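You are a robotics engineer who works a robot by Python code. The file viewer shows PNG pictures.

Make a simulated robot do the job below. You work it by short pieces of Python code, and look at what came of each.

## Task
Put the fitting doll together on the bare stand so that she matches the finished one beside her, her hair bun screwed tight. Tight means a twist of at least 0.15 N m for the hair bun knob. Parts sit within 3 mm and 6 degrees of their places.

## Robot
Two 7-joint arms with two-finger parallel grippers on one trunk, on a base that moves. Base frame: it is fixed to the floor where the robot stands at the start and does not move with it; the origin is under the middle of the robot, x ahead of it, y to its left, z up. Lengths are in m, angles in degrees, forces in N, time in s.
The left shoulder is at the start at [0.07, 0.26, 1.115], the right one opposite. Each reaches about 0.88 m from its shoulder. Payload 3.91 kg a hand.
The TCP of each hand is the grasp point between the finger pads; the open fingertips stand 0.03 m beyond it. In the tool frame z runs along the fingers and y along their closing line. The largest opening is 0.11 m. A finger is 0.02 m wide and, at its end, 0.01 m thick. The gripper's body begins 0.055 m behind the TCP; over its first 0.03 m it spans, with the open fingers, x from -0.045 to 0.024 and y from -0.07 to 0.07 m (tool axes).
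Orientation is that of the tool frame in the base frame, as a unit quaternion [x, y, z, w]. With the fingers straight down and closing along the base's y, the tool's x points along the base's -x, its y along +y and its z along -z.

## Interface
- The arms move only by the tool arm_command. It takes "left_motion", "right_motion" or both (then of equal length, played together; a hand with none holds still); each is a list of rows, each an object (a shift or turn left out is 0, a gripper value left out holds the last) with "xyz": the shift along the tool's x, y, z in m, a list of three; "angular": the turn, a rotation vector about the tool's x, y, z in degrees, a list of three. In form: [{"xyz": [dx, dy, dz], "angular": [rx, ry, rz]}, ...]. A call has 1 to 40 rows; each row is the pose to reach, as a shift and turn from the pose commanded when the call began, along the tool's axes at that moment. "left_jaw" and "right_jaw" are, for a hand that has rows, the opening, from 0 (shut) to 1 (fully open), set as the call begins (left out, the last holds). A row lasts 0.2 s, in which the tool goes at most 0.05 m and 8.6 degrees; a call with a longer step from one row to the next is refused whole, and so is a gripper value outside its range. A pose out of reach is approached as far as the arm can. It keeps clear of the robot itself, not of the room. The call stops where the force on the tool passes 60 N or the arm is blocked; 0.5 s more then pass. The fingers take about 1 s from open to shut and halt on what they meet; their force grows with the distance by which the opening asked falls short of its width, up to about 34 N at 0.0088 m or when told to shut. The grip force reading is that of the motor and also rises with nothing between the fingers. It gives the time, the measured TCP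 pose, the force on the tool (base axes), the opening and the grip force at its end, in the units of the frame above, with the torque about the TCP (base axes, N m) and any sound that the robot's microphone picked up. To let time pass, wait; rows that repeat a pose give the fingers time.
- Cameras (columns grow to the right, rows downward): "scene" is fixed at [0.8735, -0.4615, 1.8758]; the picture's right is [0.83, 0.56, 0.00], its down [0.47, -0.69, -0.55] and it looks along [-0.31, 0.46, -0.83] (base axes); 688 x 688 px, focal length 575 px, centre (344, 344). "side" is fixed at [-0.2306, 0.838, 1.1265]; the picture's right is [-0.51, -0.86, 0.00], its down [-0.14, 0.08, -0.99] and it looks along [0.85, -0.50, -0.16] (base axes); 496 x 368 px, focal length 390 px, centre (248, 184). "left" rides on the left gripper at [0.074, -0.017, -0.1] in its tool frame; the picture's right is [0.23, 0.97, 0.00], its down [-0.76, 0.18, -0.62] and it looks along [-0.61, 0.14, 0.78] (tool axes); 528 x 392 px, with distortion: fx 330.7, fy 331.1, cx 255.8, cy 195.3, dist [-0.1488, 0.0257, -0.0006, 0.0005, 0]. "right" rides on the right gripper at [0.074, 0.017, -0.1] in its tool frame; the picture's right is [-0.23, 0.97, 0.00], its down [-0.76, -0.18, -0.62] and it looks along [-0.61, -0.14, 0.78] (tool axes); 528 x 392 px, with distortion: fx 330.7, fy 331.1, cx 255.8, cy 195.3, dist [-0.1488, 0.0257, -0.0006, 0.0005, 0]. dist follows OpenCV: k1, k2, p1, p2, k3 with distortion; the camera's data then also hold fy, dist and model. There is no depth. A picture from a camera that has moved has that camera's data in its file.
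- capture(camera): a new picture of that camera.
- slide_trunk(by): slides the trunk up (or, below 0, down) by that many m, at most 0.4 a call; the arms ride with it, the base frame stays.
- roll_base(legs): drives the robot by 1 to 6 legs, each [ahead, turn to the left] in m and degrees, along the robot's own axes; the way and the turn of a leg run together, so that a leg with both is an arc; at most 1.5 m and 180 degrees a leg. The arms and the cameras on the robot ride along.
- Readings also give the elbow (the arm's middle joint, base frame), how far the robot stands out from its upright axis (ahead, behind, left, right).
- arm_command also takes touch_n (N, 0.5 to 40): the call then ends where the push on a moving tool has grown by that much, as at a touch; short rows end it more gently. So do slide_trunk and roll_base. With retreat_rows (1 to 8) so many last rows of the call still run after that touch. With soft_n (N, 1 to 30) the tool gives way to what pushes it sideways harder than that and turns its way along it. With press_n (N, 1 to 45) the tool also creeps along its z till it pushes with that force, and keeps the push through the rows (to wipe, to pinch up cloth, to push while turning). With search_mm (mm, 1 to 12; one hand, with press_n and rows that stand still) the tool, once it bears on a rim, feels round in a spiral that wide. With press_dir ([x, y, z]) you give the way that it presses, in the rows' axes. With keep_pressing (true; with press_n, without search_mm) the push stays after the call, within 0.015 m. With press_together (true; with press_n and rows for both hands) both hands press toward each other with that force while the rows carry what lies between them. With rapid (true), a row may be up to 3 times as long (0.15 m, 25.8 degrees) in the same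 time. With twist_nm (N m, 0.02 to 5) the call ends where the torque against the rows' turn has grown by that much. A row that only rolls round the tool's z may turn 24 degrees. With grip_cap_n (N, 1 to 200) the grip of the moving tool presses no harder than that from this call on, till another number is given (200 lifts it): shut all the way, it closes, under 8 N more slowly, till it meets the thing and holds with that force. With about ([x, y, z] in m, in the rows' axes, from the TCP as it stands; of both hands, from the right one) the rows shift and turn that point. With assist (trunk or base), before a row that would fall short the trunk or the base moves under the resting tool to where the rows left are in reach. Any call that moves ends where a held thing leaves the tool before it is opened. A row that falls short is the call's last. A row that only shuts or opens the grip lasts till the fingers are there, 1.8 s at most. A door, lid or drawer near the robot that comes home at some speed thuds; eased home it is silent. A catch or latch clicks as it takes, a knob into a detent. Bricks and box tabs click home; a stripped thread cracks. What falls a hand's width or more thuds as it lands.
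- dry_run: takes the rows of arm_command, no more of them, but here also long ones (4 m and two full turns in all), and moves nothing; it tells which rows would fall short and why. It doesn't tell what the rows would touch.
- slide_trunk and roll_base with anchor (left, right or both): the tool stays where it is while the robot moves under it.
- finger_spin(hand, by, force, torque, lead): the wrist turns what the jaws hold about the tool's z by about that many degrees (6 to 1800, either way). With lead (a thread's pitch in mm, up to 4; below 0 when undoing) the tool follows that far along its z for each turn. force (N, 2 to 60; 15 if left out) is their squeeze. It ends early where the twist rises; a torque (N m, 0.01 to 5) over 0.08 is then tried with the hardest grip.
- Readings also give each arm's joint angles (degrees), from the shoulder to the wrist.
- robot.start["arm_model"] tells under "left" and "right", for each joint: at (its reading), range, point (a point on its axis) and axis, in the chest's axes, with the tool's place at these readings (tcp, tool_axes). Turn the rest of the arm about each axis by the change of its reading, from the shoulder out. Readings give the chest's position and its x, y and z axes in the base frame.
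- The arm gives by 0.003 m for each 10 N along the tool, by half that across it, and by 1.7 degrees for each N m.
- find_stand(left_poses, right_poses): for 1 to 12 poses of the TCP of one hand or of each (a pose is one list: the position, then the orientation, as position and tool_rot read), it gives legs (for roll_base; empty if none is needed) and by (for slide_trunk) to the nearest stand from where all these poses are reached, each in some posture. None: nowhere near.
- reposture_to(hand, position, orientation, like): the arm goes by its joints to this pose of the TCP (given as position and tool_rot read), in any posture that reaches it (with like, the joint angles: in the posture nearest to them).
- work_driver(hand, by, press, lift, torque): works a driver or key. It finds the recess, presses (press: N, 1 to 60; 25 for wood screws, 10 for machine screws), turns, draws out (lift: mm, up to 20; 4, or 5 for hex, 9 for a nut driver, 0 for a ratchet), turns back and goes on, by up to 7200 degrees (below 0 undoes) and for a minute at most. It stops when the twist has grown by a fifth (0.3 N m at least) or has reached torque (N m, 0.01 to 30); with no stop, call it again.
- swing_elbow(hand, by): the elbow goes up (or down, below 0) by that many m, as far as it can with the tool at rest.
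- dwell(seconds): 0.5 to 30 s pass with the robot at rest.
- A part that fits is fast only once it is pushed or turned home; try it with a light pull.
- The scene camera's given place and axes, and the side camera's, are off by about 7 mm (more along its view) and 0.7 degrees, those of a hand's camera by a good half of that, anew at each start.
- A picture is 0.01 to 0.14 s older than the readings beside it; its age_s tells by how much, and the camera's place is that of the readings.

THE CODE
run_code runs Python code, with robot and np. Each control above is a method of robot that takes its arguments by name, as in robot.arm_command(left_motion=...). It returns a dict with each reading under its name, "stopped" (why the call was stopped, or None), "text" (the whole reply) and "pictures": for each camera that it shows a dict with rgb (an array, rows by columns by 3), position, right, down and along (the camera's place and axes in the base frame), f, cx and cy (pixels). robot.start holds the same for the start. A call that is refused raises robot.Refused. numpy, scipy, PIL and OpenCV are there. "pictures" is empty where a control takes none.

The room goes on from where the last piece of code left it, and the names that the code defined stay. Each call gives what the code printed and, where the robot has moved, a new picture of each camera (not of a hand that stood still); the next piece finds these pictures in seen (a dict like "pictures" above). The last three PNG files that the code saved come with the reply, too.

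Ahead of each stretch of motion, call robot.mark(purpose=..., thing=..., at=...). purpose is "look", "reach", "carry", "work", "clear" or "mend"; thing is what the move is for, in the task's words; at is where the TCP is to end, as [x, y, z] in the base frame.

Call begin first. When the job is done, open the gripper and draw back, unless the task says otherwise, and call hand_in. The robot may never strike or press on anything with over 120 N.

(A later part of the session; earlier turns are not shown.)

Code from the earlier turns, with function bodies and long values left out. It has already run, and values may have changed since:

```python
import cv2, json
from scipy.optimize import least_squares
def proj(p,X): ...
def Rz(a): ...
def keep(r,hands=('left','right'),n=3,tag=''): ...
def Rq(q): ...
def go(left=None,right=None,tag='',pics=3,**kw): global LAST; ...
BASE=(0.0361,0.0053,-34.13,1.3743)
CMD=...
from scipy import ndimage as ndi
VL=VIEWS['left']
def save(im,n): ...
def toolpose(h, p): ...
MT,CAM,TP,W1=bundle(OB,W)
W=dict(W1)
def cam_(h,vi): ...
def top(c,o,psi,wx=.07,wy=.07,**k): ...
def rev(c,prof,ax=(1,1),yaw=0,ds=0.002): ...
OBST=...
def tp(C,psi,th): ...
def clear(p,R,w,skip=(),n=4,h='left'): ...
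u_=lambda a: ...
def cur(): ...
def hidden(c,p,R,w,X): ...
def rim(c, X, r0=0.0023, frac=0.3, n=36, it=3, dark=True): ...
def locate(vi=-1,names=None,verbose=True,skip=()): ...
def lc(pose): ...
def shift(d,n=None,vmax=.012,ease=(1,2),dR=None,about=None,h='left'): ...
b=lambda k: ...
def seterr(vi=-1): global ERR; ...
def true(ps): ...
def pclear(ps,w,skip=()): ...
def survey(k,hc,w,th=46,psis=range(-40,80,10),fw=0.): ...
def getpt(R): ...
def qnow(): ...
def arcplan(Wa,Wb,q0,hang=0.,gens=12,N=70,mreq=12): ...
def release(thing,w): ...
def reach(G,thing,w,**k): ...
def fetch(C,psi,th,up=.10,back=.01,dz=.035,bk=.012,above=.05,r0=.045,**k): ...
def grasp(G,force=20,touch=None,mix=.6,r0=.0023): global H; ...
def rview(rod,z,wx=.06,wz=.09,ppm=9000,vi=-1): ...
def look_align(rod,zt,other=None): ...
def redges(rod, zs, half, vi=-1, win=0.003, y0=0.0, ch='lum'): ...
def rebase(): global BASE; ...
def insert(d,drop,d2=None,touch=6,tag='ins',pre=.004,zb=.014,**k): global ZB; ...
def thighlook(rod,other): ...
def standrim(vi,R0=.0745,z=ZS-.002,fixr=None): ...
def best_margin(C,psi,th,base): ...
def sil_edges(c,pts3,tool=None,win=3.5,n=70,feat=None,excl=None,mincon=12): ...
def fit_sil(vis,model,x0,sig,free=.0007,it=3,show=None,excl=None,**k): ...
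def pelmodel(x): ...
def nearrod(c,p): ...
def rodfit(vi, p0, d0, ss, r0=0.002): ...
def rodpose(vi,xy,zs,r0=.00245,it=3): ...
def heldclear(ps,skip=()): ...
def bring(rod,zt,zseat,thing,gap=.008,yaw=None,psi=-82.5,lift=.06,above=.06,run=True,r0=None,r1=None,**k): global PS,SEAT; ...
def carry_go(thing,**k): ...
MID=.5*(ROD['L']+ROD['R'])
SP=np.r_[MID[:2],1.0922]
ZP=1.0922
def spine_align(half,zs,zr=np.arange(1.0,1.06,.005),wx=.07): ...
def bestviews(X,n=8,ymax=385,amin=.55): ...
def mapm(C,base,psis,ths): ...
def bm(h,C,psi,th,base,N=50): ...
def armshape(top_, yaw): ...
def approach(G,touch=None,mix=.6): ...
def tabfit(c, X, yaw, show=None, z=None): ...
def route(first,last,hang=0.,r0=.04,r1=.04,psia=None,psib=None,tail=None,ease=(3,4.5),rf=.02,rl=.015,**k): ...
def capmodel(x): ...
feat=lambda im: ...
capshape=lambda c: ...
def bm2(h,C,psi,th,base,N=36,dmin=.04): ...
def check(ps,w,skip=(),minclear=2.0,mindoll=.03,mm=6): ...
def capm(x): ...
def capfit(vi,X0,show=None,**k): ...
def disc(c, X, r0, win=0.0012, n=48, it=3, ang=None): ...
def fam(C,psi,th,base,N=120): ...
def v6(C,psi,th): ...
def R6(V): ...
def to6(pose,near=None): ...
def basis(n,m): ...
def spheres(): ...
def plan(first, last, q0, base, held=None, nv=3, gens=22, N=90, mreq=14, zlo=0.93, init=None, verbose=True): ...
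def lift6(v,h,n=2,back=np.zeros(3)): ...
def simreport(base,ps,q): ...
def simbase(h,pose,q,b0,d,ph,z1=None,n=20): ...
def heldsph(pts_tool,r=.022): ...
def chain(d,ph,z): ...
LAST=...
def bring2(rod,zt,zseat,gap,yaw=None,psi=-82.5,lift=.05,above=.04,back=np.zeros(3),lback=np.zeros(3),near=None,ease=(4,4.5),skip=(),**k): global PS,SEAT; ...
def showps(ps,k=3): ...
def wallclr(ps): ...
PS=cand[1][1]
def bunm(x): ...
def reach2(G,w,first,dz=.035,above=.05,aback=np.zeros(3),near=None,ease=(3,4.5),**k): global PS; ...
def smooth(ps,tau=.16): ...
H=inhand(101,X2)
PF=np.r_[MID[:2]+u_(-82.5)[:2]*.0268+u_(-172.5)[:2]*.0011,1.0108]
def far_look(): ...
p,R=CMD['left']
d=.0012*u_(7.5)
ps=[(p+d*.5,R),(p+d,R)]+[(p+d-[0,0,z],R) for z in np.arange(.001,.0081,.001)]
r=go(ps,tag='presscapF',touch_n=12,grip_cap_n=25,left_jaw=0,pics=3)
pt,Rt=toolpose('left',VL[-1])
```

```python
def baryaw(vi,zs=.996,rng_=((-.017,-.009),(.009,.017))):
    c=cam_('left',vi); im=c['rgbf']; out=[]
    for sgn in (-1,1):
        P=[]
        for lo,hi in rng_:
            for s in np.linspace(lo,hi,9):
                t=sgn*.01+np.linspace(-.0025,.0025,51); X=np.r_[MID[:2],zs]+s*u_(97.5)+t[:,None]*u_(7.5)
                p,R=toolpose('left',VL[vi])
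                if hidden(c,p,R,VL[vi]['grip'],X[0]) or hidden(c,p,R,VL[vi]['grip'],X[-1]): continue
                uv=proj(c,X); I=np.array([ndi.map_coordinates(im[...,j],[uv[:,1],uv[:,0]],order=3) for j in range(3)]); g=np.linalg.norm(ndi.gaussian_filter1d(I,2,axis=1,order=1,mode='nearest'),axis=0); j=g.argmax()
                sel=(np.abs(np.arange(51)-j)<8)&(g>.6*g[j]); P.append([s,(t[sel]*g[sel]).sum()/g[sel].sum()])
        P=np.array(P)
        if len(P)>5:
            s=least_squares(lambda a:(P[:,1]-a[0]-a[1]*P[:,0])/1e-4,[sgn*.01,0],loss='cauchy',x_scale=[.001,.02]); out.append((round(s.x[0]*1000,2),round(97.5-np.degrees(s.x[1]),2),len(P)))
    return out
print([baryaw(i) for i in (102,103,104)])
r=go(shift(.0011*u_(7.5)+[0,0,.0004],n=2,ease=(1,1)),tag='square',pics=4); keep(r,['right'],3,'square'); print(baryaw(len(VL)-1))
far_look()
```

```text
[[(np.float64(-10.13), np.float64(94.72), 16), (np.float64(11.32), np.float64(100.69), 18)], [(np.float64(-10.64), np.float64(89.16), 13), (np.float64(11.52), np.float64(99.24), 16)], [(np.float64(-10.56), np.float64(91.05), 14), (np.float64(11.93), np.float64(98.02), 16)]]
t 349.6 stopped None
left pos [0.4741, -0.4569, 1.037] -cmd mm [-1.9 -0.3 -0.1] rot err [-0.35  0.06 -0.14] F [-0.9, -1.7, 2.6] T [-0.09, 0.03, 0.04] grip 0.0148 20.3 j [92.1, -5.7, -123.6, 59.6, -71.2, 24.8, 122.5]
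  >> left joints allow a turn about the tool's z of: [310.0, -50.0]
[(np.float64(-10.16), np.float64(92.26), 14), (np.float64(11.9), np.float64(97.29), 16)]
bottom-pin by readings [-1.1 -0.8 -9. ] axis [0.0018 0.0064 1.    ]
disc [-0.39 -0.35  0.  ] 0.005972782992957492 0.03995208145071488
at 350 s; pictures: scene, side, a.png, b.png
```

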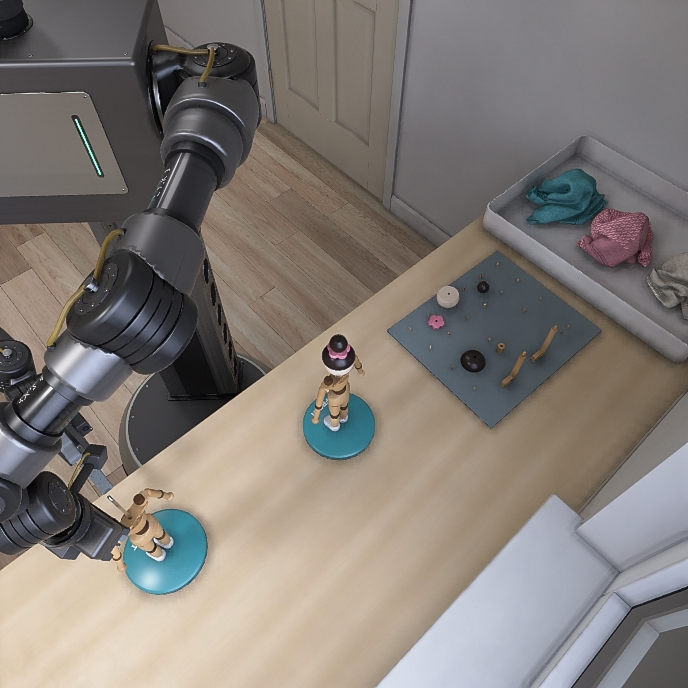

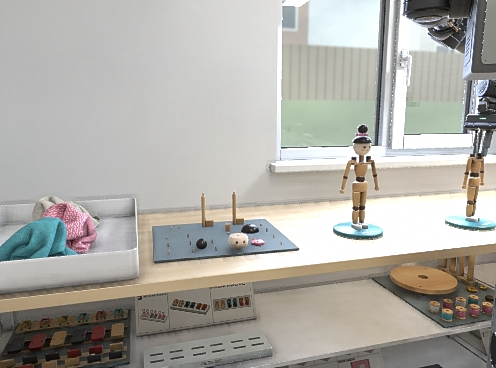

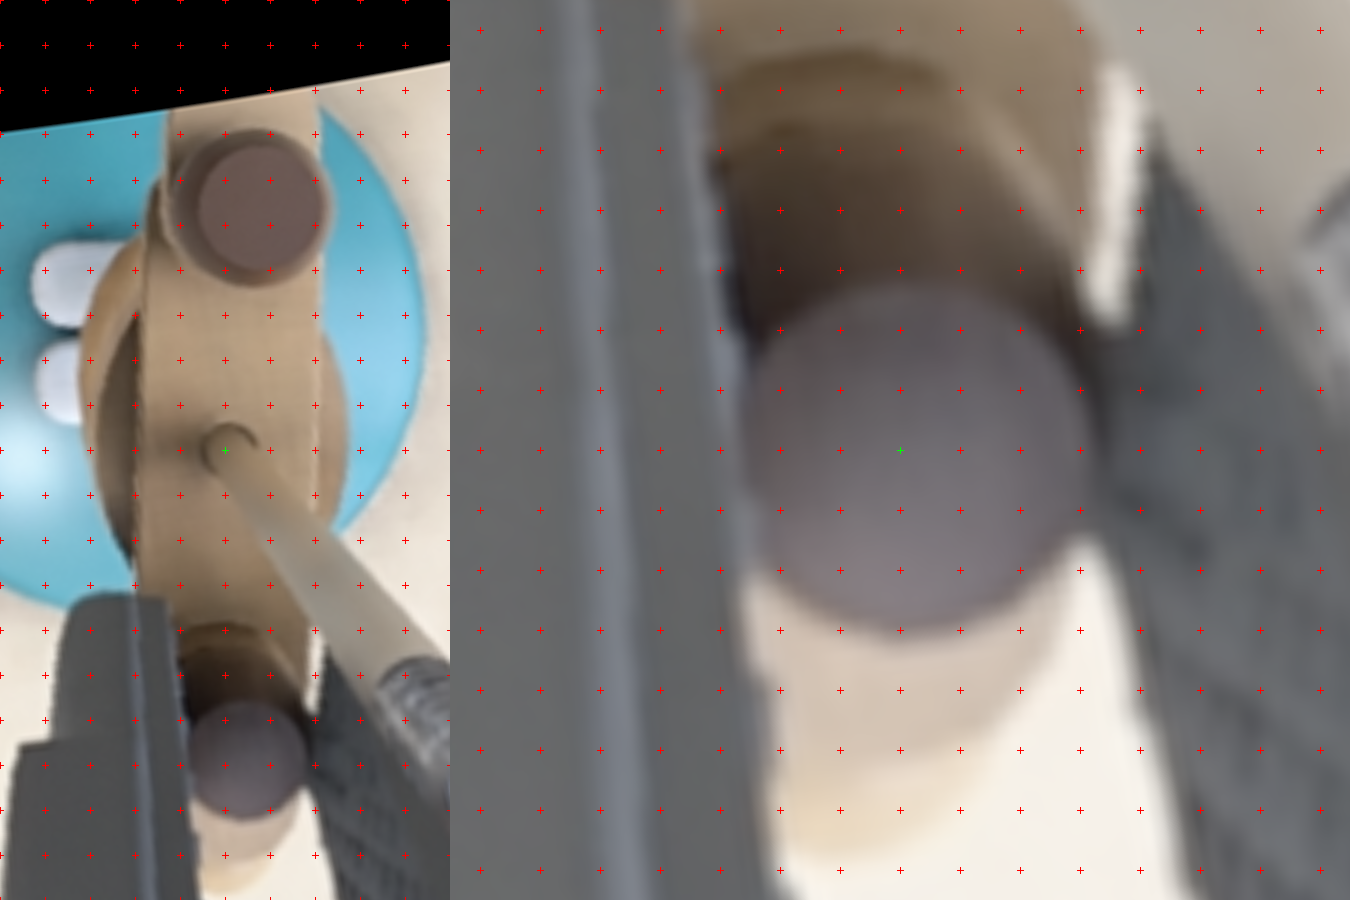

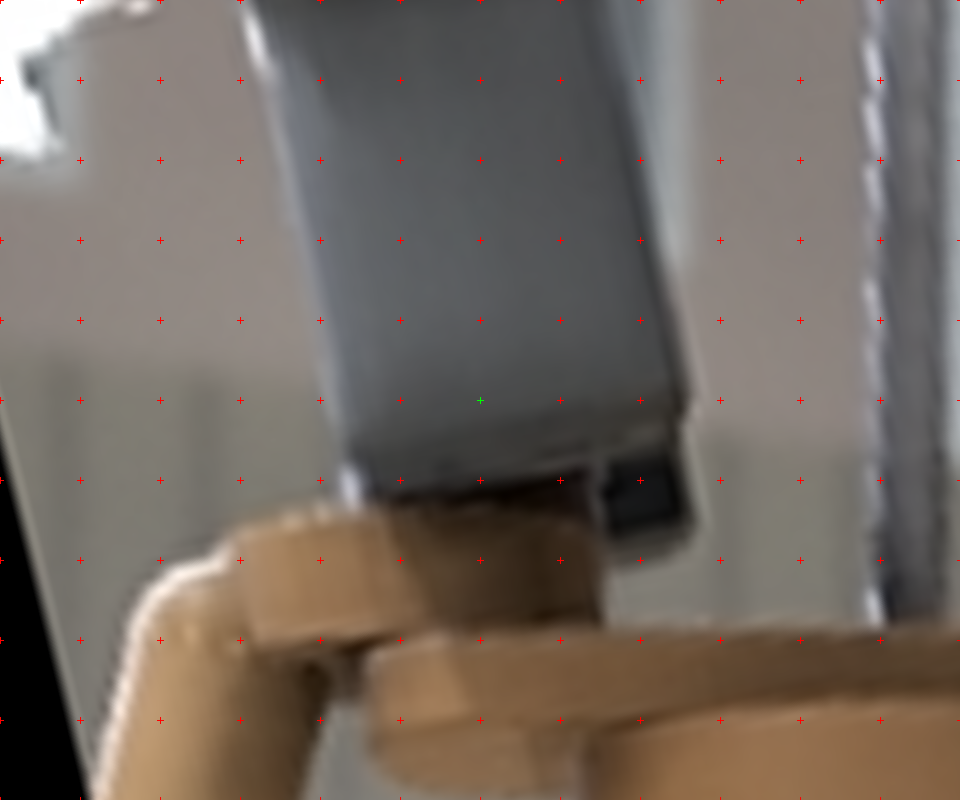

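```python
r=release('shoulder cap',.0265); keep(r,['right'],3,'capF on')
OBST['S_capF']=capshape(np.r_[PF[:2],1.004]); save(rview(SP,.98,.14,.1,7000),'b.png')
print(bestviews(W['neck'],5))
for psi in range(-20,81,20): print(psi,clear(*tp(b('neck')+[0,0,.010]+u_(psi)*.001,psi,30),.0265,n=2,skip=('neck',)),bm2('left',b('neck')+[0,0,.01],psi,30,BASE))
for z in (1.006,1.11,1.16): print(z,[bm2('left',np.r_[MID[:2],z],psi,30,BASE) for psi in (-100,-82.5,-60)],clear(*tp(np.r_[MID[:2],z]+u_(-82.5)*.001,-82.5,30),.024,n=3))
ERR=np.array([-.0012,.0003,0]); ERRM=np.array([.0022,.0005,.001])
PSI=30; G=dict(k='neck',C=b('neck')+[0,0,.010]+u_(PSI)*.001+u_(PSI+90)*.0004,psi=PSI,th=30,w=.0265,fov=.04)
print(reach2(G,.0265,lift6(to6(cur()),.045,back=u_(-60)*.022),gens=28,lean=.01,mreq=13,zlo=.94,init=np.array([[.66,-.30,.97,85,-15,-10],[.77,-0.02,.92,65,0,-25],[.78,.2,.92,40,15,0]],float)),pclear(smooth(PS),.0265))
```

```text
t 350.3 stopped None
left pos [0.4756, -0.4558, 1.036] -cmd mm [-0.4  0.8 -1.1] rot err [-0.1  -0.2  -0.01] F [0.4, -0.6, -0.7] T [0.02, 0.01, -0.03] grip 0.0259 0.1 j [92.0, -5.9, -123.8, 59.6, -71.4, 24.6, 122.8]
  >> left joints allow a turn about the tool's z of: [310.0, -50.0]
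[(0.232, 93, 78, 0), (0.233, 94, 79, 0), (0.267, 92, 79, 0), (0.377, 5, 54, 148), (0.496, 0, 51, 176)]
-20 [(21.4, 'hair', 5), (34.0, 'p3', 2)] 52
0 [(25.6, 'hair', 5), (29.8, 'p3', 2)] 50
20 [(23.7, 'p3', 2), (30.9, 'hair', 5)] 59
40 [(17.1, 'p3', 2), (19.4, 'post1', 0)] 68
60 [(8.9, 'post1', 0), (12.3, 'p3', 2)] 52
80 [(-1.6, 'post1', 0), (12.7, 'p3', 2)] 41
1.006 [36, 33, 22] [(7.8, 'S_capF', 5), (10.1, 'S_pelvis', 2), (11.0, 'S_chest', 2)]
1.11 [28, 26, 24] [(21.5, 'S_pelvis', 5), (97.5, 'S_capF', 5), (98.3, 'S_capN', 2)]
1.16 [27, 24, 24] [(69.7, 'S_pelvis', 5), (146.7, 'S_capF', 5), (147.2, 'S_capN', 2)]
vias [[0.74, -0.17, 0.9, 87.88, -27.25, -25.3], [0.75, 0.11, 0.9, 80.22, 6.27, -32.76], [0.77, 0.23, 0.91, 50.87, 8.4, -2.85]] cost 1.66 pen 0.18
32 rows, margins [12, 11, 14, 18, 23, 28, 29, 28, 27, 26, 25, 24, 23, 22, 21, 20, 18, 16, 15, 17, 20, 23, 25, 25, 25, 23, 20, 17, 14, 13, 13, 11] doll 0.107 err 0.0 end [  41.   75. -136.   74.    1.  -25.    5.]
[[0.478, -0.463, 1.017, 92.92, 11.883], [0.558, -0.39, 1.007, 91.483, 8.166], [0.651, -0.27, 0.952, 89.502, 21.604], [0.723, -0.129, 0.909, 86.598, 30.764], [0.744, 0.037, 0.898, 81.302, 29.829], [0.76, 0.178, 0.907, 63.497, 17.429], [0.779, 0.258, 0.901, 43.417, 15.301], [0.794, 0.305, 0.848, 30.0, 30.0]] max lean 31.0
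(np.float64(0.128), np.float64(0.128), 'elbow top', np.float64(1.48))
31 rows; margin 10.0 err 0.0 doll: arm 0.107 hand 66.1 end [  46.   83. -134.   82.   -2.  -27.   -1.] [((5.0, 2), 'S_capF'), ((7.9, 2), 'S_pelvis'), ((11.0, 2), 'S_chest'), ((13.0, 2), 'S_armF')] every row is in reach
True [((3.3, 2), 'S_capF'), ((5.0, 2), 'S_armF'), ((6.6, 2), 'S_pelvis'), ((9.3, 2), 'S_chest')]
at 350 s; pictures: scene, left, side, b.png
```

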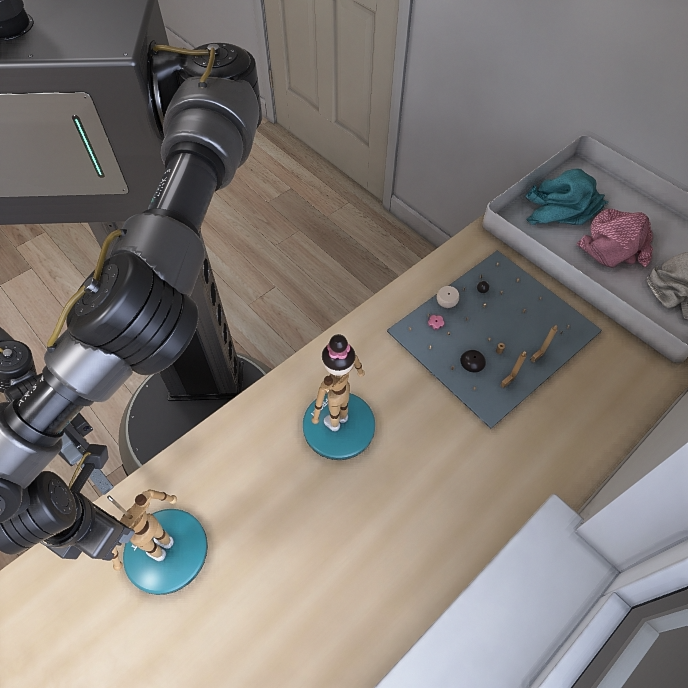

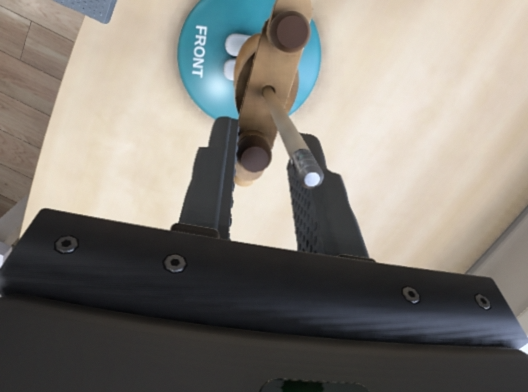

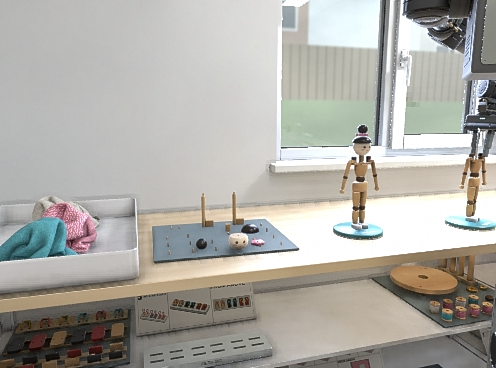

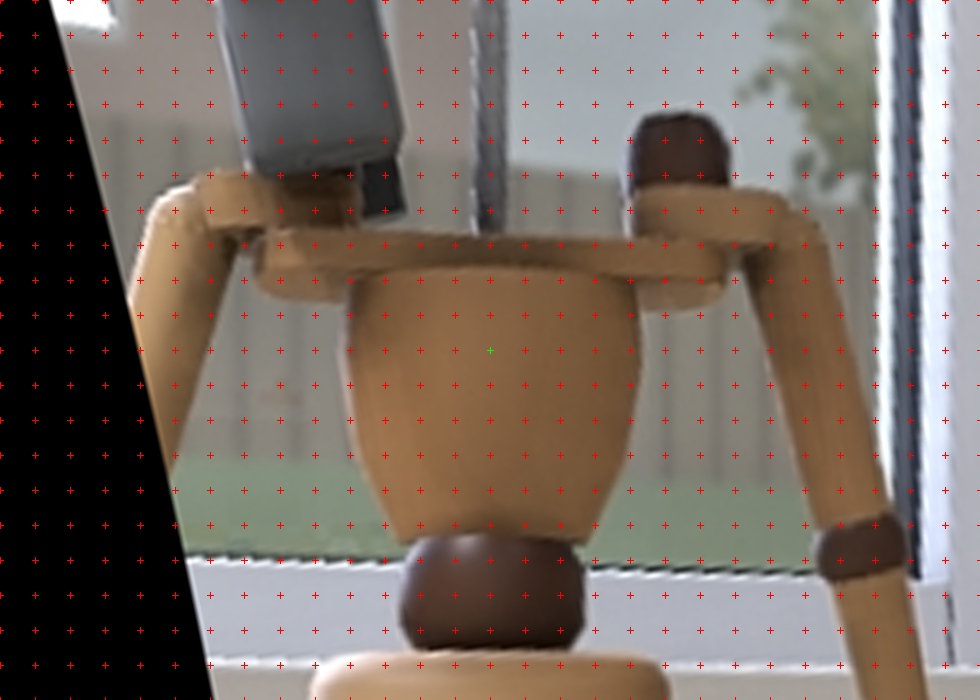

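```python
def capsyaw(vi,yaw0=92.,z=1.0155):
    c=cam_('left',vi); P=[]
    for s in (1,-1):
        best=None
        for dx in np.arange(-.004,.0041,.001):
            for dy in (-.001,.001):
                try: X,r_,e_,n_=disc(c,np.r_[MID[:2],z]+s*.027*u_(yaw0)+dx*u_(7.5)+dy*u_(97.5),.006,win=.001,it=2,n=36)
                except Exception: continue
                sc=e_+abs(r_-.006)*500+(36-n_)*.01
                if best is None or sc<best[0]: best=(sc,X,r_,e_,n_)
        P.append(best[1]); print('  ',best[1],round(best[2]*1000,2),round(best[3],3),best[4])
    d=P[0]-P[1]; print('view',vi,'heading',np.degrees(np.arctan2(d[1],d[0])).round(2),'span',(np.linalg.norm(d)*1000).round(1),'mid',(((P[0]+P[1])/2-SP)*1000)[:2].round(1)); return P
for i in (104,105,106): P_=capsyaw(i)
c=cam_('left',106); save(top(c,np.r_[MID[:2],1.0155],97.5,.06,.11,ppm=8000,grid=.005,gam=.7),'a.png')
```

```text
[ 0.4681 -0.4019  1.0155] 6.06 0.054 36
   [ 0.4737 -0.4554  1.0155] 5.9 0.063 36
view 104 heading 95.97 span 53.8 mid [ 0.5 -0.5]
   [ 0.4683 -0.4018  1.0155] 6.07 0.067 36
   [ 0.4737 -0.4553  1.0155] 5.89 0.055 36
view 105 heading 95.74 span 53.8 mid [ 0.6 -0.3]
   [ 0.4711 -0.4003  1.0155] 6.05 0.061 35
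   [ 0.4711 -0.4543  1.0155] 6.02 0.038 36
view 106 heading 89.95 span 54.0 mid [0.7 0.9]
at 350 s; pictures: a.png
```

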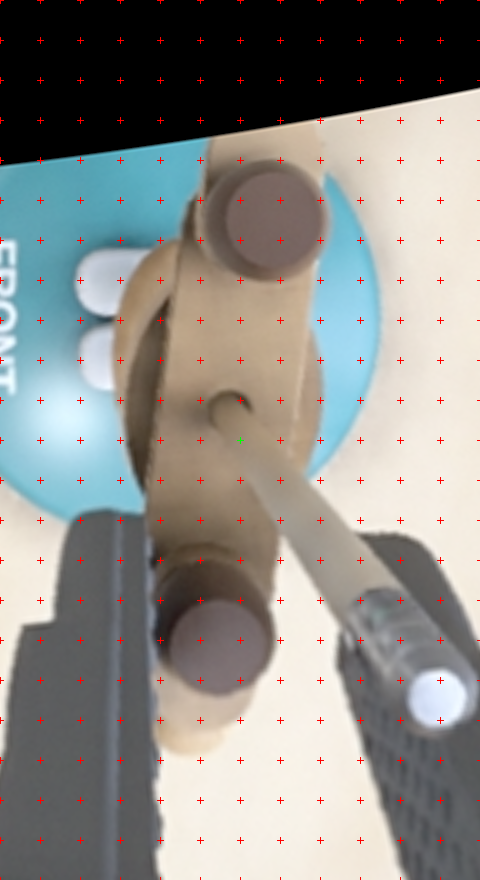

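```python
p,R=toolpose('left',VL[106]); yc=(R.T@(P_[1]-p))[1]; gap=yc-.0077-(-.0259/2+.0004); print('cap y',yc*1000,'gap',gap*1000)
D=gap+.0035; p0,R0=CMD['left']; ey=R0[:,1]
ps=[(p0+ey*s+[0,0,.0008],R0) for s in (gap*.6,gap+.0003,gap+.0012,gap+.002,gap+.0027,gap+.0032,D)]
robot.mark(purpose='mend',thing='chest',at=[float(x) for x in p+ey*D])
r=go(ps,tag='pushchest',pics=4); keep(r,['right'],3,'pushchest'); vi=len(VL)-1; P_=capsyaw(vi,96.)
c=cam_('left',vi); save(top(c,np.r_[MID[:2],1.0155],97.5,.06,.11,ppm=8000,grid=.005,gam=.7),'a.png')
```

```text
cap y -3.605473141188799 gap 1.244526858811202
t 351.7 stopped None
left pos [0.4792, -0.4561, 1.0357] -cmd mm [-1.5  0.3 -2.2] rot err [-0.1  -0.34 -0.18] F [-0.6, 0.0, -0.9] T [-0.01, 0.03, 0.01] grip 0.0259 0.1 j [92.1, -5.7, -124.1, 59.0, -71.4, 24.9, 121.9]
  >> left joints allow a turn about the tool's z of: [310.0, -60.0]
   [ 0.4674 -0.4013  1.0155] 6.0 0.042 36
   [ 0.4743 -0.4548  1.0155] 6.0 0.05 36
view 107 heading 97.36 span 54.0 mid [0.4 0.1]
at 352 s; pictures: scene, left, side, a.png
```

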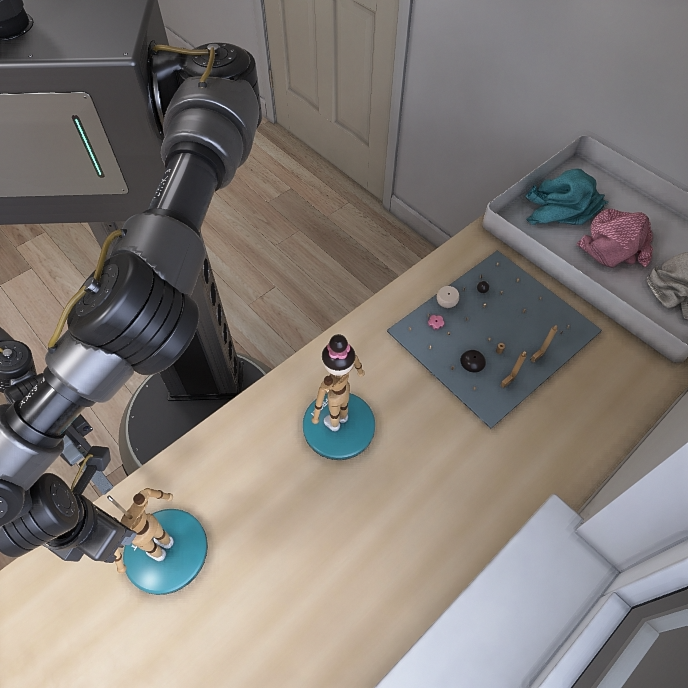

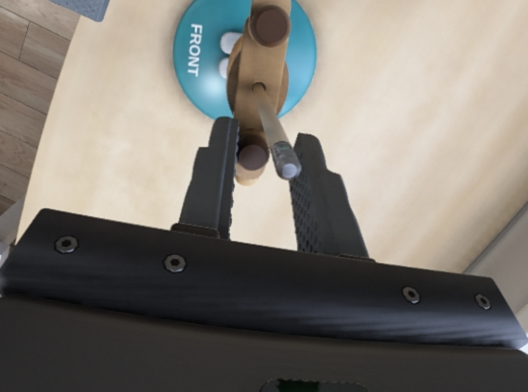

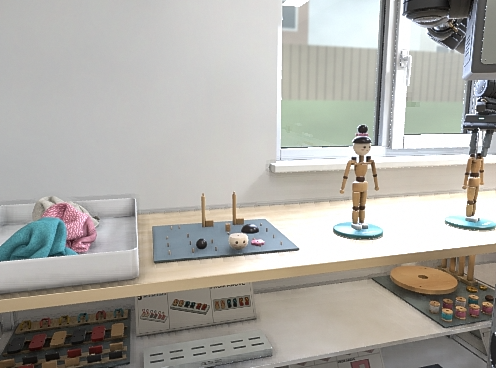

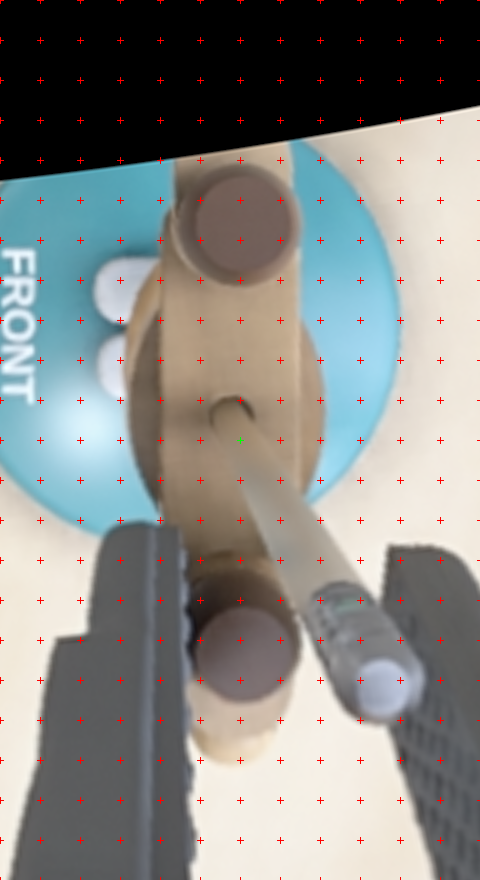

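```python
ERR=np.array([-.0012,.0003,-.001]); a=to6(cur()); ey=CMD['left'][1][:,1]*[1,1,0]
o6=lambda d:np.r_[d,0,0,0]
first=[a,a+o6(-ey*.005+[0,0,.004]),a+o6(-ey*.005+u_(-82.5)*.006+[0,0,.02]),a+o6(u_(-70)*.02+[0,0,.045]),a+o6(u_(-10)*.07+[0,0,.03])]
ok=reach2(G,.026,first,gens=28,lean=.01,mreq=12,zlo=.94,ease=(4.5,4.5),init=np.array([[.69,-.26,.95,85,-15,-15],[.76,0.02,.91,70,3,-28],[.78,.22,.92,45,12,0]],float))
pc=pclear(smooth(PS)[3:],.026); print(ok,pc,np.round([(lc(x)[0]-cur()[0])*1000 for x in PS[:6]]).tolist())
```

```text
vias [[0.74, -0.18, 0.9, 94.3, -26.04, -22.08], [0.75, 0.1, 0.9, 78.59, 8.38, -33.24], [0.76, 0.22, 0.9, 53.83, 10.79, -4.27]] cost 1.73 pen 0.24
33 rows, margins [12, 11, 10, 11, 14, 18, 23, 27, 27, 27, 26, 26, 25, 24, 23, 22, 20, 18, 16, 14, 15, 18, 21, 22, 23, 22, 21, 19, 17, 14, 12, 12, 10] doll 0.113 err 0.0 end [  42.   76. -137.   75.    1.  -25.    5.]
[[0.477, -0.461, 1.013, 92.92, 11.883], [0.557, -0.447, 1.026, 93.046, 9.21], [0.644, -0.324, 0.966, 93.617, 14.363], [0.714, -0.185, 0.915, 92.261, 26.527], [0.744, -0.021, 0.896, 85.372, 29.076], [0.754, 0.143, 0.898, 69.156, 23.771], [0.769, 0.231, 0.896, 49.618, 14.229], [0.794, 0.304, 0.872, 30.46, 29.56]] max lean 30.0
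(np.float64(0.12), np.float64(0.122), 'elbow top', np.float64(1.48))
32 rows; margin 10.0 err 0.0 doll: arm 0.113 hand 76.0 end [  47.   83. -135.   82.   -2.  -27.   -1.] [((3.6, 2), 'S_capF'), ((8.5, 2), 'S_armF'), ((9.2, 2), 'S_chest'), ((14.6, 2), 'S_pelvis')] every row is in reach
True [((0.9, 2), 'S_capF'), ((4.9, 2), 'S_armF'), ((7.0, 2), 'S_chest'), ((13.0, 2), 'S_pelvis')] [[-4.0, -1.0, 6.0], [-3.0, -7.0, 22.0], [12.0, -16.0, 40.0], [47.0, -12.0, 34.0], [76.0, 13.0, 20.0], [100.0, 43.0, 5.0]]
at 352 s; pictures: scene, side
```

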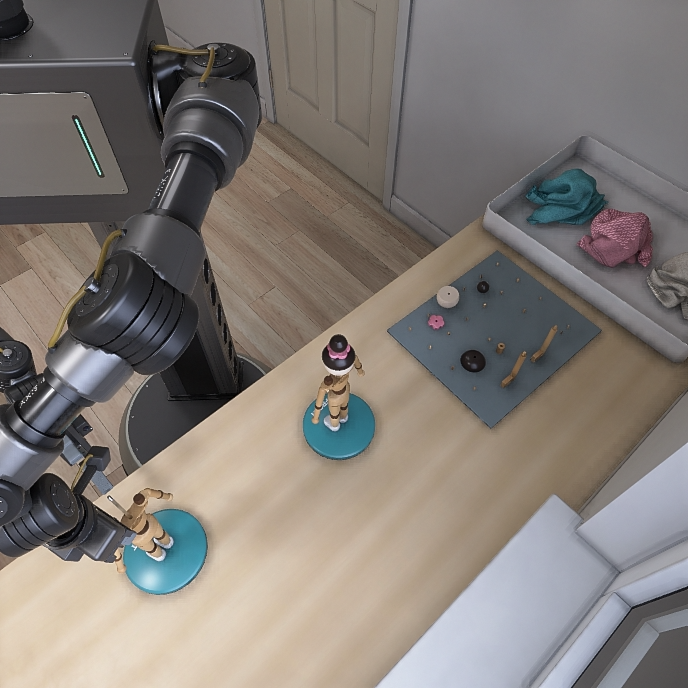

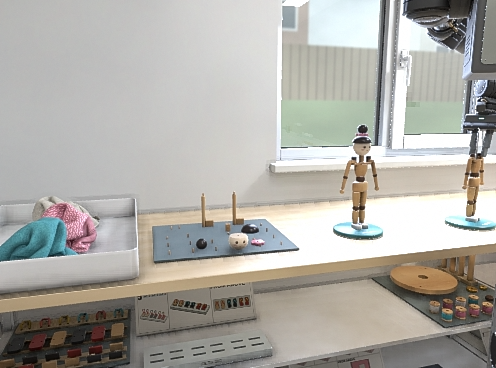

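```python
PS=[(CMD['left'][0]-ey*.003+[0,0,.001],CMD['left'][1])]+PS
robot.mark(purpose='reach',thing='neck',at=[float(x) for x in tp(G['C'],PSI,30)[0]])
r=go(PS,tag='preneck',pics=5); locate(); seterr(); keep(r,['right'],3,'away'); vi=len(VL)-1
print(rim(cam_('left',vi),W['neck'],r0=.0028),W['neck'])
save(top(cam_('left',vi),W['neck'],PSI,.06,.06,ppm=12000,grid=.005,gam=.8),'a.png'); save(rview(SP,.98,.14,.1,7000),'b.png')
```

```text
t 358.8 stopped None
left pos [0.7918, 0.3008, 0.8608] -cmd mm [ 3.  -1.5  0.3] rot err [-0.13  0.08 -0.02] F [-1.1, -0.5, 0.8] T [0.02, -0.02, -0.01] grip 0.0259 0.0 j [35.4, 83.2, -120.8, 81.2, -3.2, -26.7, -3.0]
  >> left joints allow a turn about the tool's z of: [170.0, -180.0]
view 108 shift [-0.4  0.4 -0. ] [0. 0. 0.] true-cmd [ 2.7  0.1 -0.2] [-0.08  0.03 -0.05] {'neck': [-0.0, 0.0]}
(array([0.7958, 0.3049, 0.8079]), np.float64(0.0027285802120929925), np.float64(0.02623715631535923)) [0.7958 0.3051 0.8079]
at 359 s; pictures: scene, left, side, a.png, b.png
```

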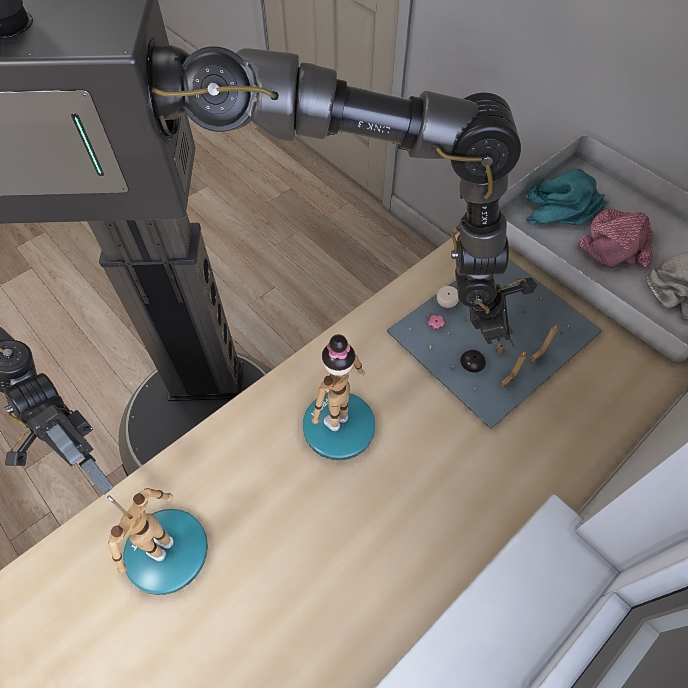

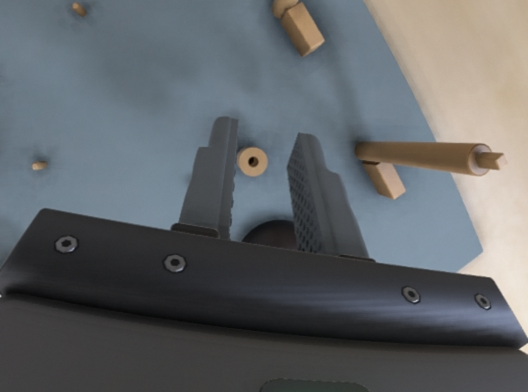

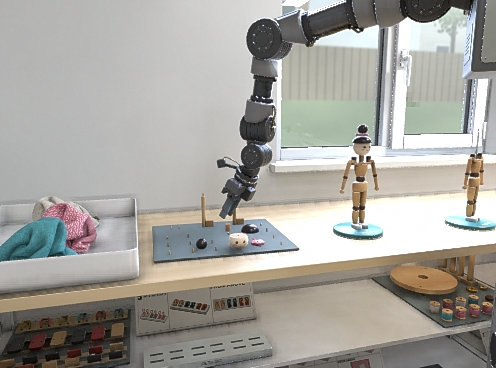

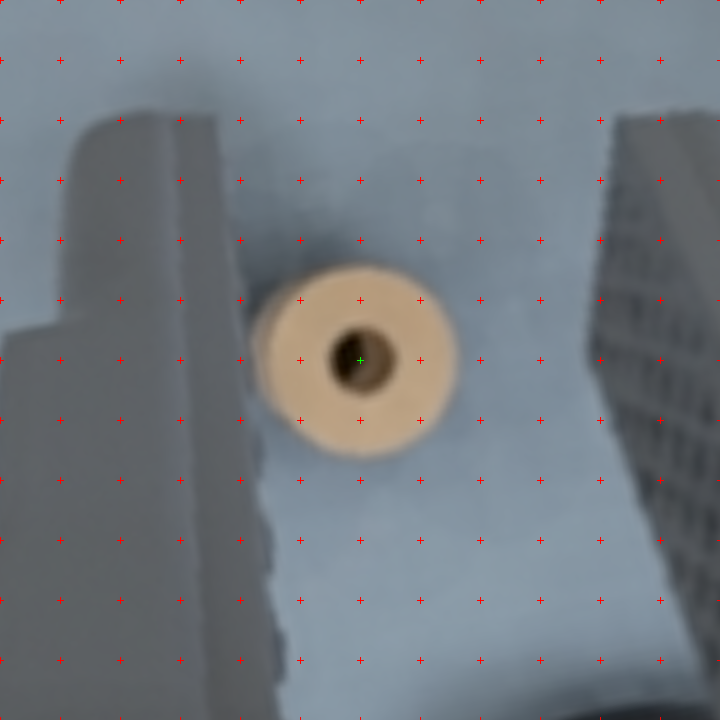

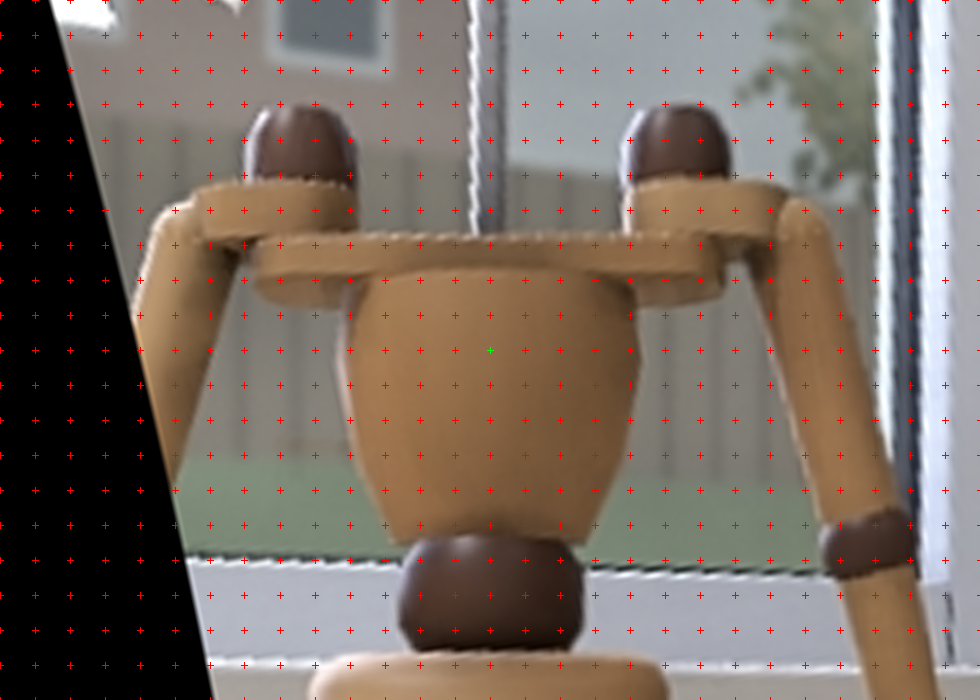

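```python
G['w']=.0259; OBST['neck']=rev(b('neck'),[(0,.008),(.022,.008)])
ok=grasp(G,force=18,r0=.0028,mix=.5); print(ok,H)
if ok:
    p,R=TP['left',len(VL)-1]; H['pts']=(rev(p+R@H['top']-[0,0,.0224],[(0,.008),(.0224,.008)])-p)@R; ERRS=np.array([-.0005,.0003,0])
    ok=bring2(SP,ZP,.996,.008,psi=-82.5,lift=.045,above=.04,gens=28,lean=.003,mreq=14,zlo=.95,init=np.array([[.77,.2,.98,10,20,0],[.77,-.02,1.08,-25,25,-15],[.64,-.28,1.15,-60,15,-28]],float)); showps(PS)
    print(ok,wallclr(PS),pclear(smooth(PS),.016),heldclear(smooth(PS))[:3])
```

```text
5 [((4.8, 5), 'neck'), ((20.1, 2), 'p3'), ((28.7, 0), 'post1'), ((33.8, 5), 'hair')]
t 360.2 stopped None
left pos [0.7917, 0.3019, 0.8262] -cmd mm [ 3.2 -0.6  0.1] rot err [-0.21 -0.06 -0.06] F [-0.7, 0.1, 0.8] T [0.01, 0.0, -0.01] grip 0.0259 0.1 j [31.4, 77.1, -121.3, 74.2, -1.0, -25.1, 0.7]
  >> left joints allow a turn about the tool's z of: [180.0, -180.0]
view 109 shift [ 0.1 -1.8  0.1] [-0. -0. -0.] true-cmd [ 3.2 -1.8  0. ] [-0.24 -0.01 -0.04] {'neck': [0.0, 0.0]}
t 361.2 stopped None
left pos [0.791, 0.3009, 0.8257] -cmd mm [ 2.5 -1.6 -0.4] rot err [-0.13  0.08 -0.02] F [-0.1, -0.3, 0.8] T [0.06, -0.01, 0.02] grip 0.0145 15.6 j [31.5, 77.2, -121.2, 74.4, -1.1, -25.2, 0.7]
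  >> left joints allow a turn about the tool's z of: [180.0, -180.0]
view 110 shift [0. 0. 0.] [0. 0. 0.] true-cmd [ 2.5 -1.1 -0.4] [-0.23  0.02 -0.07] {}
bore moved [-0.26  2.19  0.  ] r 2.6 0.24
bore not found
True {'top': array([-0.0037, -0.0009,  0.0184]), 'axis': array([ 0.4979,  0.0034, -0.8672]), 'fwd': None, 'len': np.float64(0.022391325828931108), 'k': 'neck', 'w': 0.0145}
seat [(4.4, 'S_pelvis', 2), (5.3, 'S_capF', 5), (9.2, 'S_chest', 2), (11.2, 'S_armF', 2)] [(7.9, 'S_capF', 5), (8.4, 'S_pelvis', 2)]
vias [[0.81, 0.14, 0.9, 8.82, 11.06, 6.52], [0.79, -0.04, 0.96, 1.01, 13.46, -29.61], [0.66, -0.3, 0.98, -28.61, -12.78, -41.08]] cost 1.32 pen 0.0
31 rows, margins [26, 26, 29, 33, 37, 41, 43, 45, 45, 43, 41, 40, 39, 39, 40, 40, 38, 36, 33, 30, 27, 25, 24, 19, 16, 15, 16, 17, 20, 24, 28] doll 0.069 err 0.0 end [  81.   24. -104.  109.  -56.  -37.  -42.]
held [(11.0, 'S_pelvis'), (23.0, 'p3'), (34.1, 'hair'), (34.6, 'post1'), (1000000000.0, 'S_armF'), (1000000000.0, 'S_armN')]
28 rows; margin 16.0 err 0.0 doll: arm 0.069 hand 69.6 end [  94.   23. -100.  116.  -67.  -27.  -29.] [((17.7, 5), 'post1'), ((18.5, 5), 'S_pelvis'), ((26.0, 2), 'p3'), ((38.1, 5), 'hair')] every row is in reach
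[[0.794, 0.306, 0.804, 30.0, 30.0], [0.799, 0.251, 0.86, 22.975, 24.308], [0.804, 0.129, 0.905, 9.578, 12.951], [0.789, 0.006, 0.946, 2.242, 23.214], [0.744, -0.118, 0.966, -8.509, 33.045], [0.684, -0.232, 0.978, -22.487, 37.923], [0.612, -0.323, 1.021, -41.631, 38.34], [0.54, -0.38, 1.084, -61.974, 34.009], [0.476, -0.424, 1.138, -80.243, 30.193], [0.47, -0.429, 1.109, -82.113, 29.865]] max lean 39.0
True (np.float64(0.182), np.float64(0.123), 'elbow top', np.float64(1.5)) [((17.3, 5), 'post1'), ((19.0, 5), 'S_pelvis'), ((22.1, 2), 'p3'), ((34.1, 5), 'hair')] [(np.float64(11.3), 'S_pelvis'), (np.float64(22.6), 'p3'), (np.float64(32.9), 'hair')]
at 361 s; pictures: scene, left, side, c.png
```

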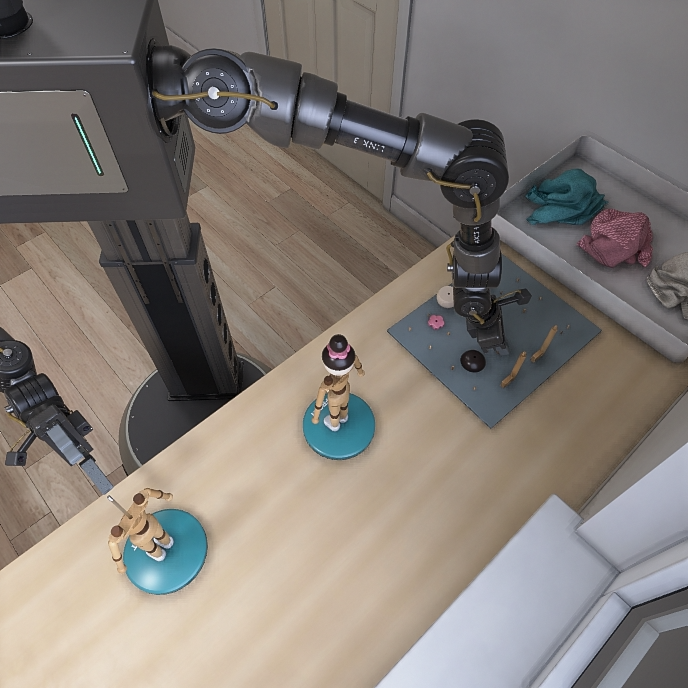

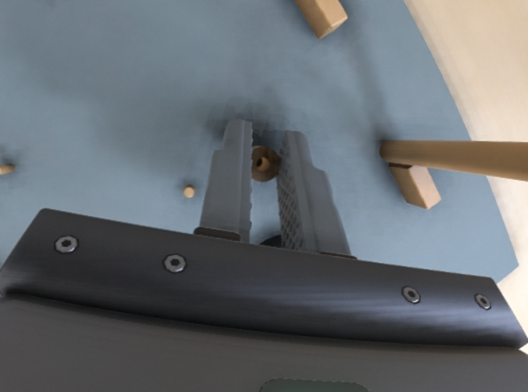

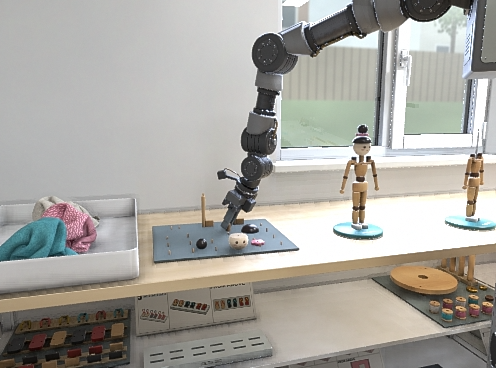

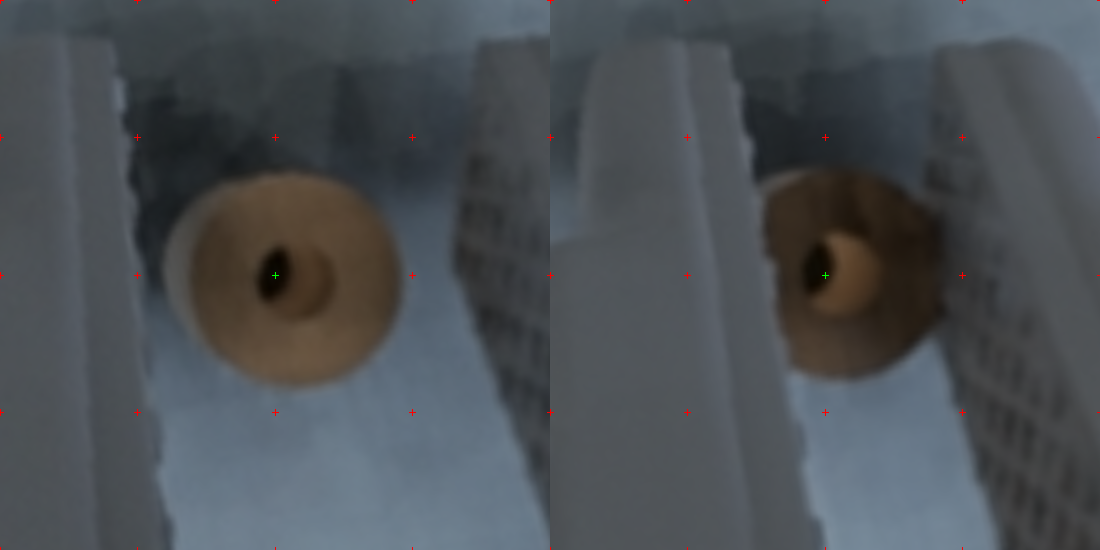

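```python
H['top'][1]+=.0012; H['pts'][:,1]+=.0012
ok=bring2(SP,ZP,.996,.008,psi=-82.5,lift=.045,above=.04,gens=20,lean=.003,mreq=14,zlo=.95,init=np.array([[0.81,0.14,0.92,8.8,11,6.5],[0.79,-0.04,0.98,-5,13.5,-29.6],[0.66,-0.3,1.03,-35,-8,-38]],float)); showps(PS)
pc=pclear(smooth(PS),.016); hc=heldclear(smooth(PS)); print(ok,wallclr(PS),pc,hc[:3])
def tip_look(wx=.07,zc=.012):
    vi=len(VL)-1; p,R=toolpose('left',VL[-1]); Xb=p+R@(H['top']-H['axis']*H['len']); print('bottom-tip by readings (side, back, up)',np.round(np.array([(Xb-SP)@u_(97.5),(Xb-SP)@u_(7.5),(Xb-SP)[2]])*1000,1),'axis',R@H['axis'])
    save(rview(SP,ZP+zc,wx,.06,12000),'b.png')
    try: print('stand',standrim(vi,fixr=.0748))
    except Exception as e: print(e)
    c=cam_('left',vi); im=cv2.resize(VL[vi]['rgb'][60:260,150:380],None,fx=4,fy=4,interpolation=cv2.INTER_CUBIC)
    for X in [[SP[0],SP[1],z] for z in np.r_[np.arange(.996,ZP,.024),ZP]]+[np.r_[SP[:2],1.0155]+s*.027*u_(97.4) for s in (-1,1)]:
        uv=proj(c,X)[0]; cv2.drawMarker(im,tuple(((uv-[150,60]+.5)*4).astype(int)),(0,255,0),cv2.MARKER_CROSS,9,1)
    uv=proj(c,p+R@H['top'])[0]; cv2.drawMarker(im,tuple(((uv-[150,60]+.5)*4).astype(int)),(255,0,0),cv2.MARKER_CROSS,9,1)
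    save(im,'a.png')
if ok and pc[0][0][0]>10 and hc[0][0]>7:
    carry_go('neck'); tip_look()
```

```text
seat [(4.8, 'S_capF', 5), (4.9, 'S_pelvis', 6), (9.4, 'S_chest', 5), (11.1, 'S_armF', 5)] [(7.1, 'S_capF', 5), (8.9, 'S_pelvis', 6)]
vias [[0.79, 0.04, 0.91, 0.12, 15.33, -15.91], [0.75, -0.06, 0.9, -2.95, 3.4, -29.12], [0.66, -0.29, 0.97, -42.56, -10.73, -25.62]] cost 1.29 pen 0.0
30 rows, margins [26, 26, 28, 30, 33, 36, 38, 40, 42, 43, 44, 45, 45, 45, 45, 44, 42, 39, 36, 32, 28, 23, 18, 15, 15, 16, 16, 20, 24, 28] doll 0.066 err 0.0 end [  81.   24. -103.  108.  -56.  -37.  -43.]
held [(11.0, 'S_pelvis'), (24.0, 'p3'), (33.5, 'hair'), (40.3, 'post1'), (1000000000.0, 'S_armF'), (1000000000.0, 'S_armN')]
27 rows; margin 15.0 err 0.0 doll: arm 0.066 hand 68.5 end [ 93.  23. -99. 116. -68. -27. -29.] [((18.3, 5), 'S_pelvis'), ((22.2, 5), 'post1'), ((26.0, 2), 'p3'), ((38.1, 5), 'hair')] every row is in reach
[[0.794, 0.306, 0.804, 30.0, 30.0], [0.794, 0.245, 0.855, 23.17, 24.848], [0.792, 0.116, 0.889, 8.801, 19.508], [0.769, -0.015, 0.905, -1.53, 24.615], [0.723, -0.134, 0.922, -15.424, 27.745], [0.676, -0.243, 0.961, -34.91, 27.461], [0.608, -0.327, 1.022, -53.591, 27.562], [0.529, -0.388, 1.095, -70.297, 28.421], [0.471, -0.429, 1.128, -82.113, 29.865]] max lean 30.0
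True (np.float64(0.165), np.float64(0.119), 'elbow top', np.float64(1.5)) [((18.7, 5), 'S_pelvis'), ((22.1, 2), 'p3'), ((22.2, 5), 'post1'), ((34.1, 5), 'hair')] [(np.float64(11.2), 'S_pelvis'), (np.float64(23.6), 'p3'), (np.float64(32.4), 'hair')]
t 367.1 stopped None
left pos [0.4687, -0.4242, 1.1406] -cmd mm [-1.7 -1.7  0.2] rot err [-0.32 -0.35 -0.17] F [0.4, -1.0, 0.2] T [-0.01, -0.01, -0.01] grip 0.0144 15.9 j [94.0, 23.4, -99.4, 116.6, -67.5, -27.2, -28.8]
  >> left joints allow a turn about the tool's z of: [150.0, -200.0]
bottom-tip by readings (side, back, up) [-0.6 -0.7  8.6] axis [-0.006   0.0012  1.    ]
stand (array([ 0.99, -0.29]), np.float64(74.46), 52, np.float64(0.11))
at 367 s; pictures: scene, left, side, b.png, a.png
```

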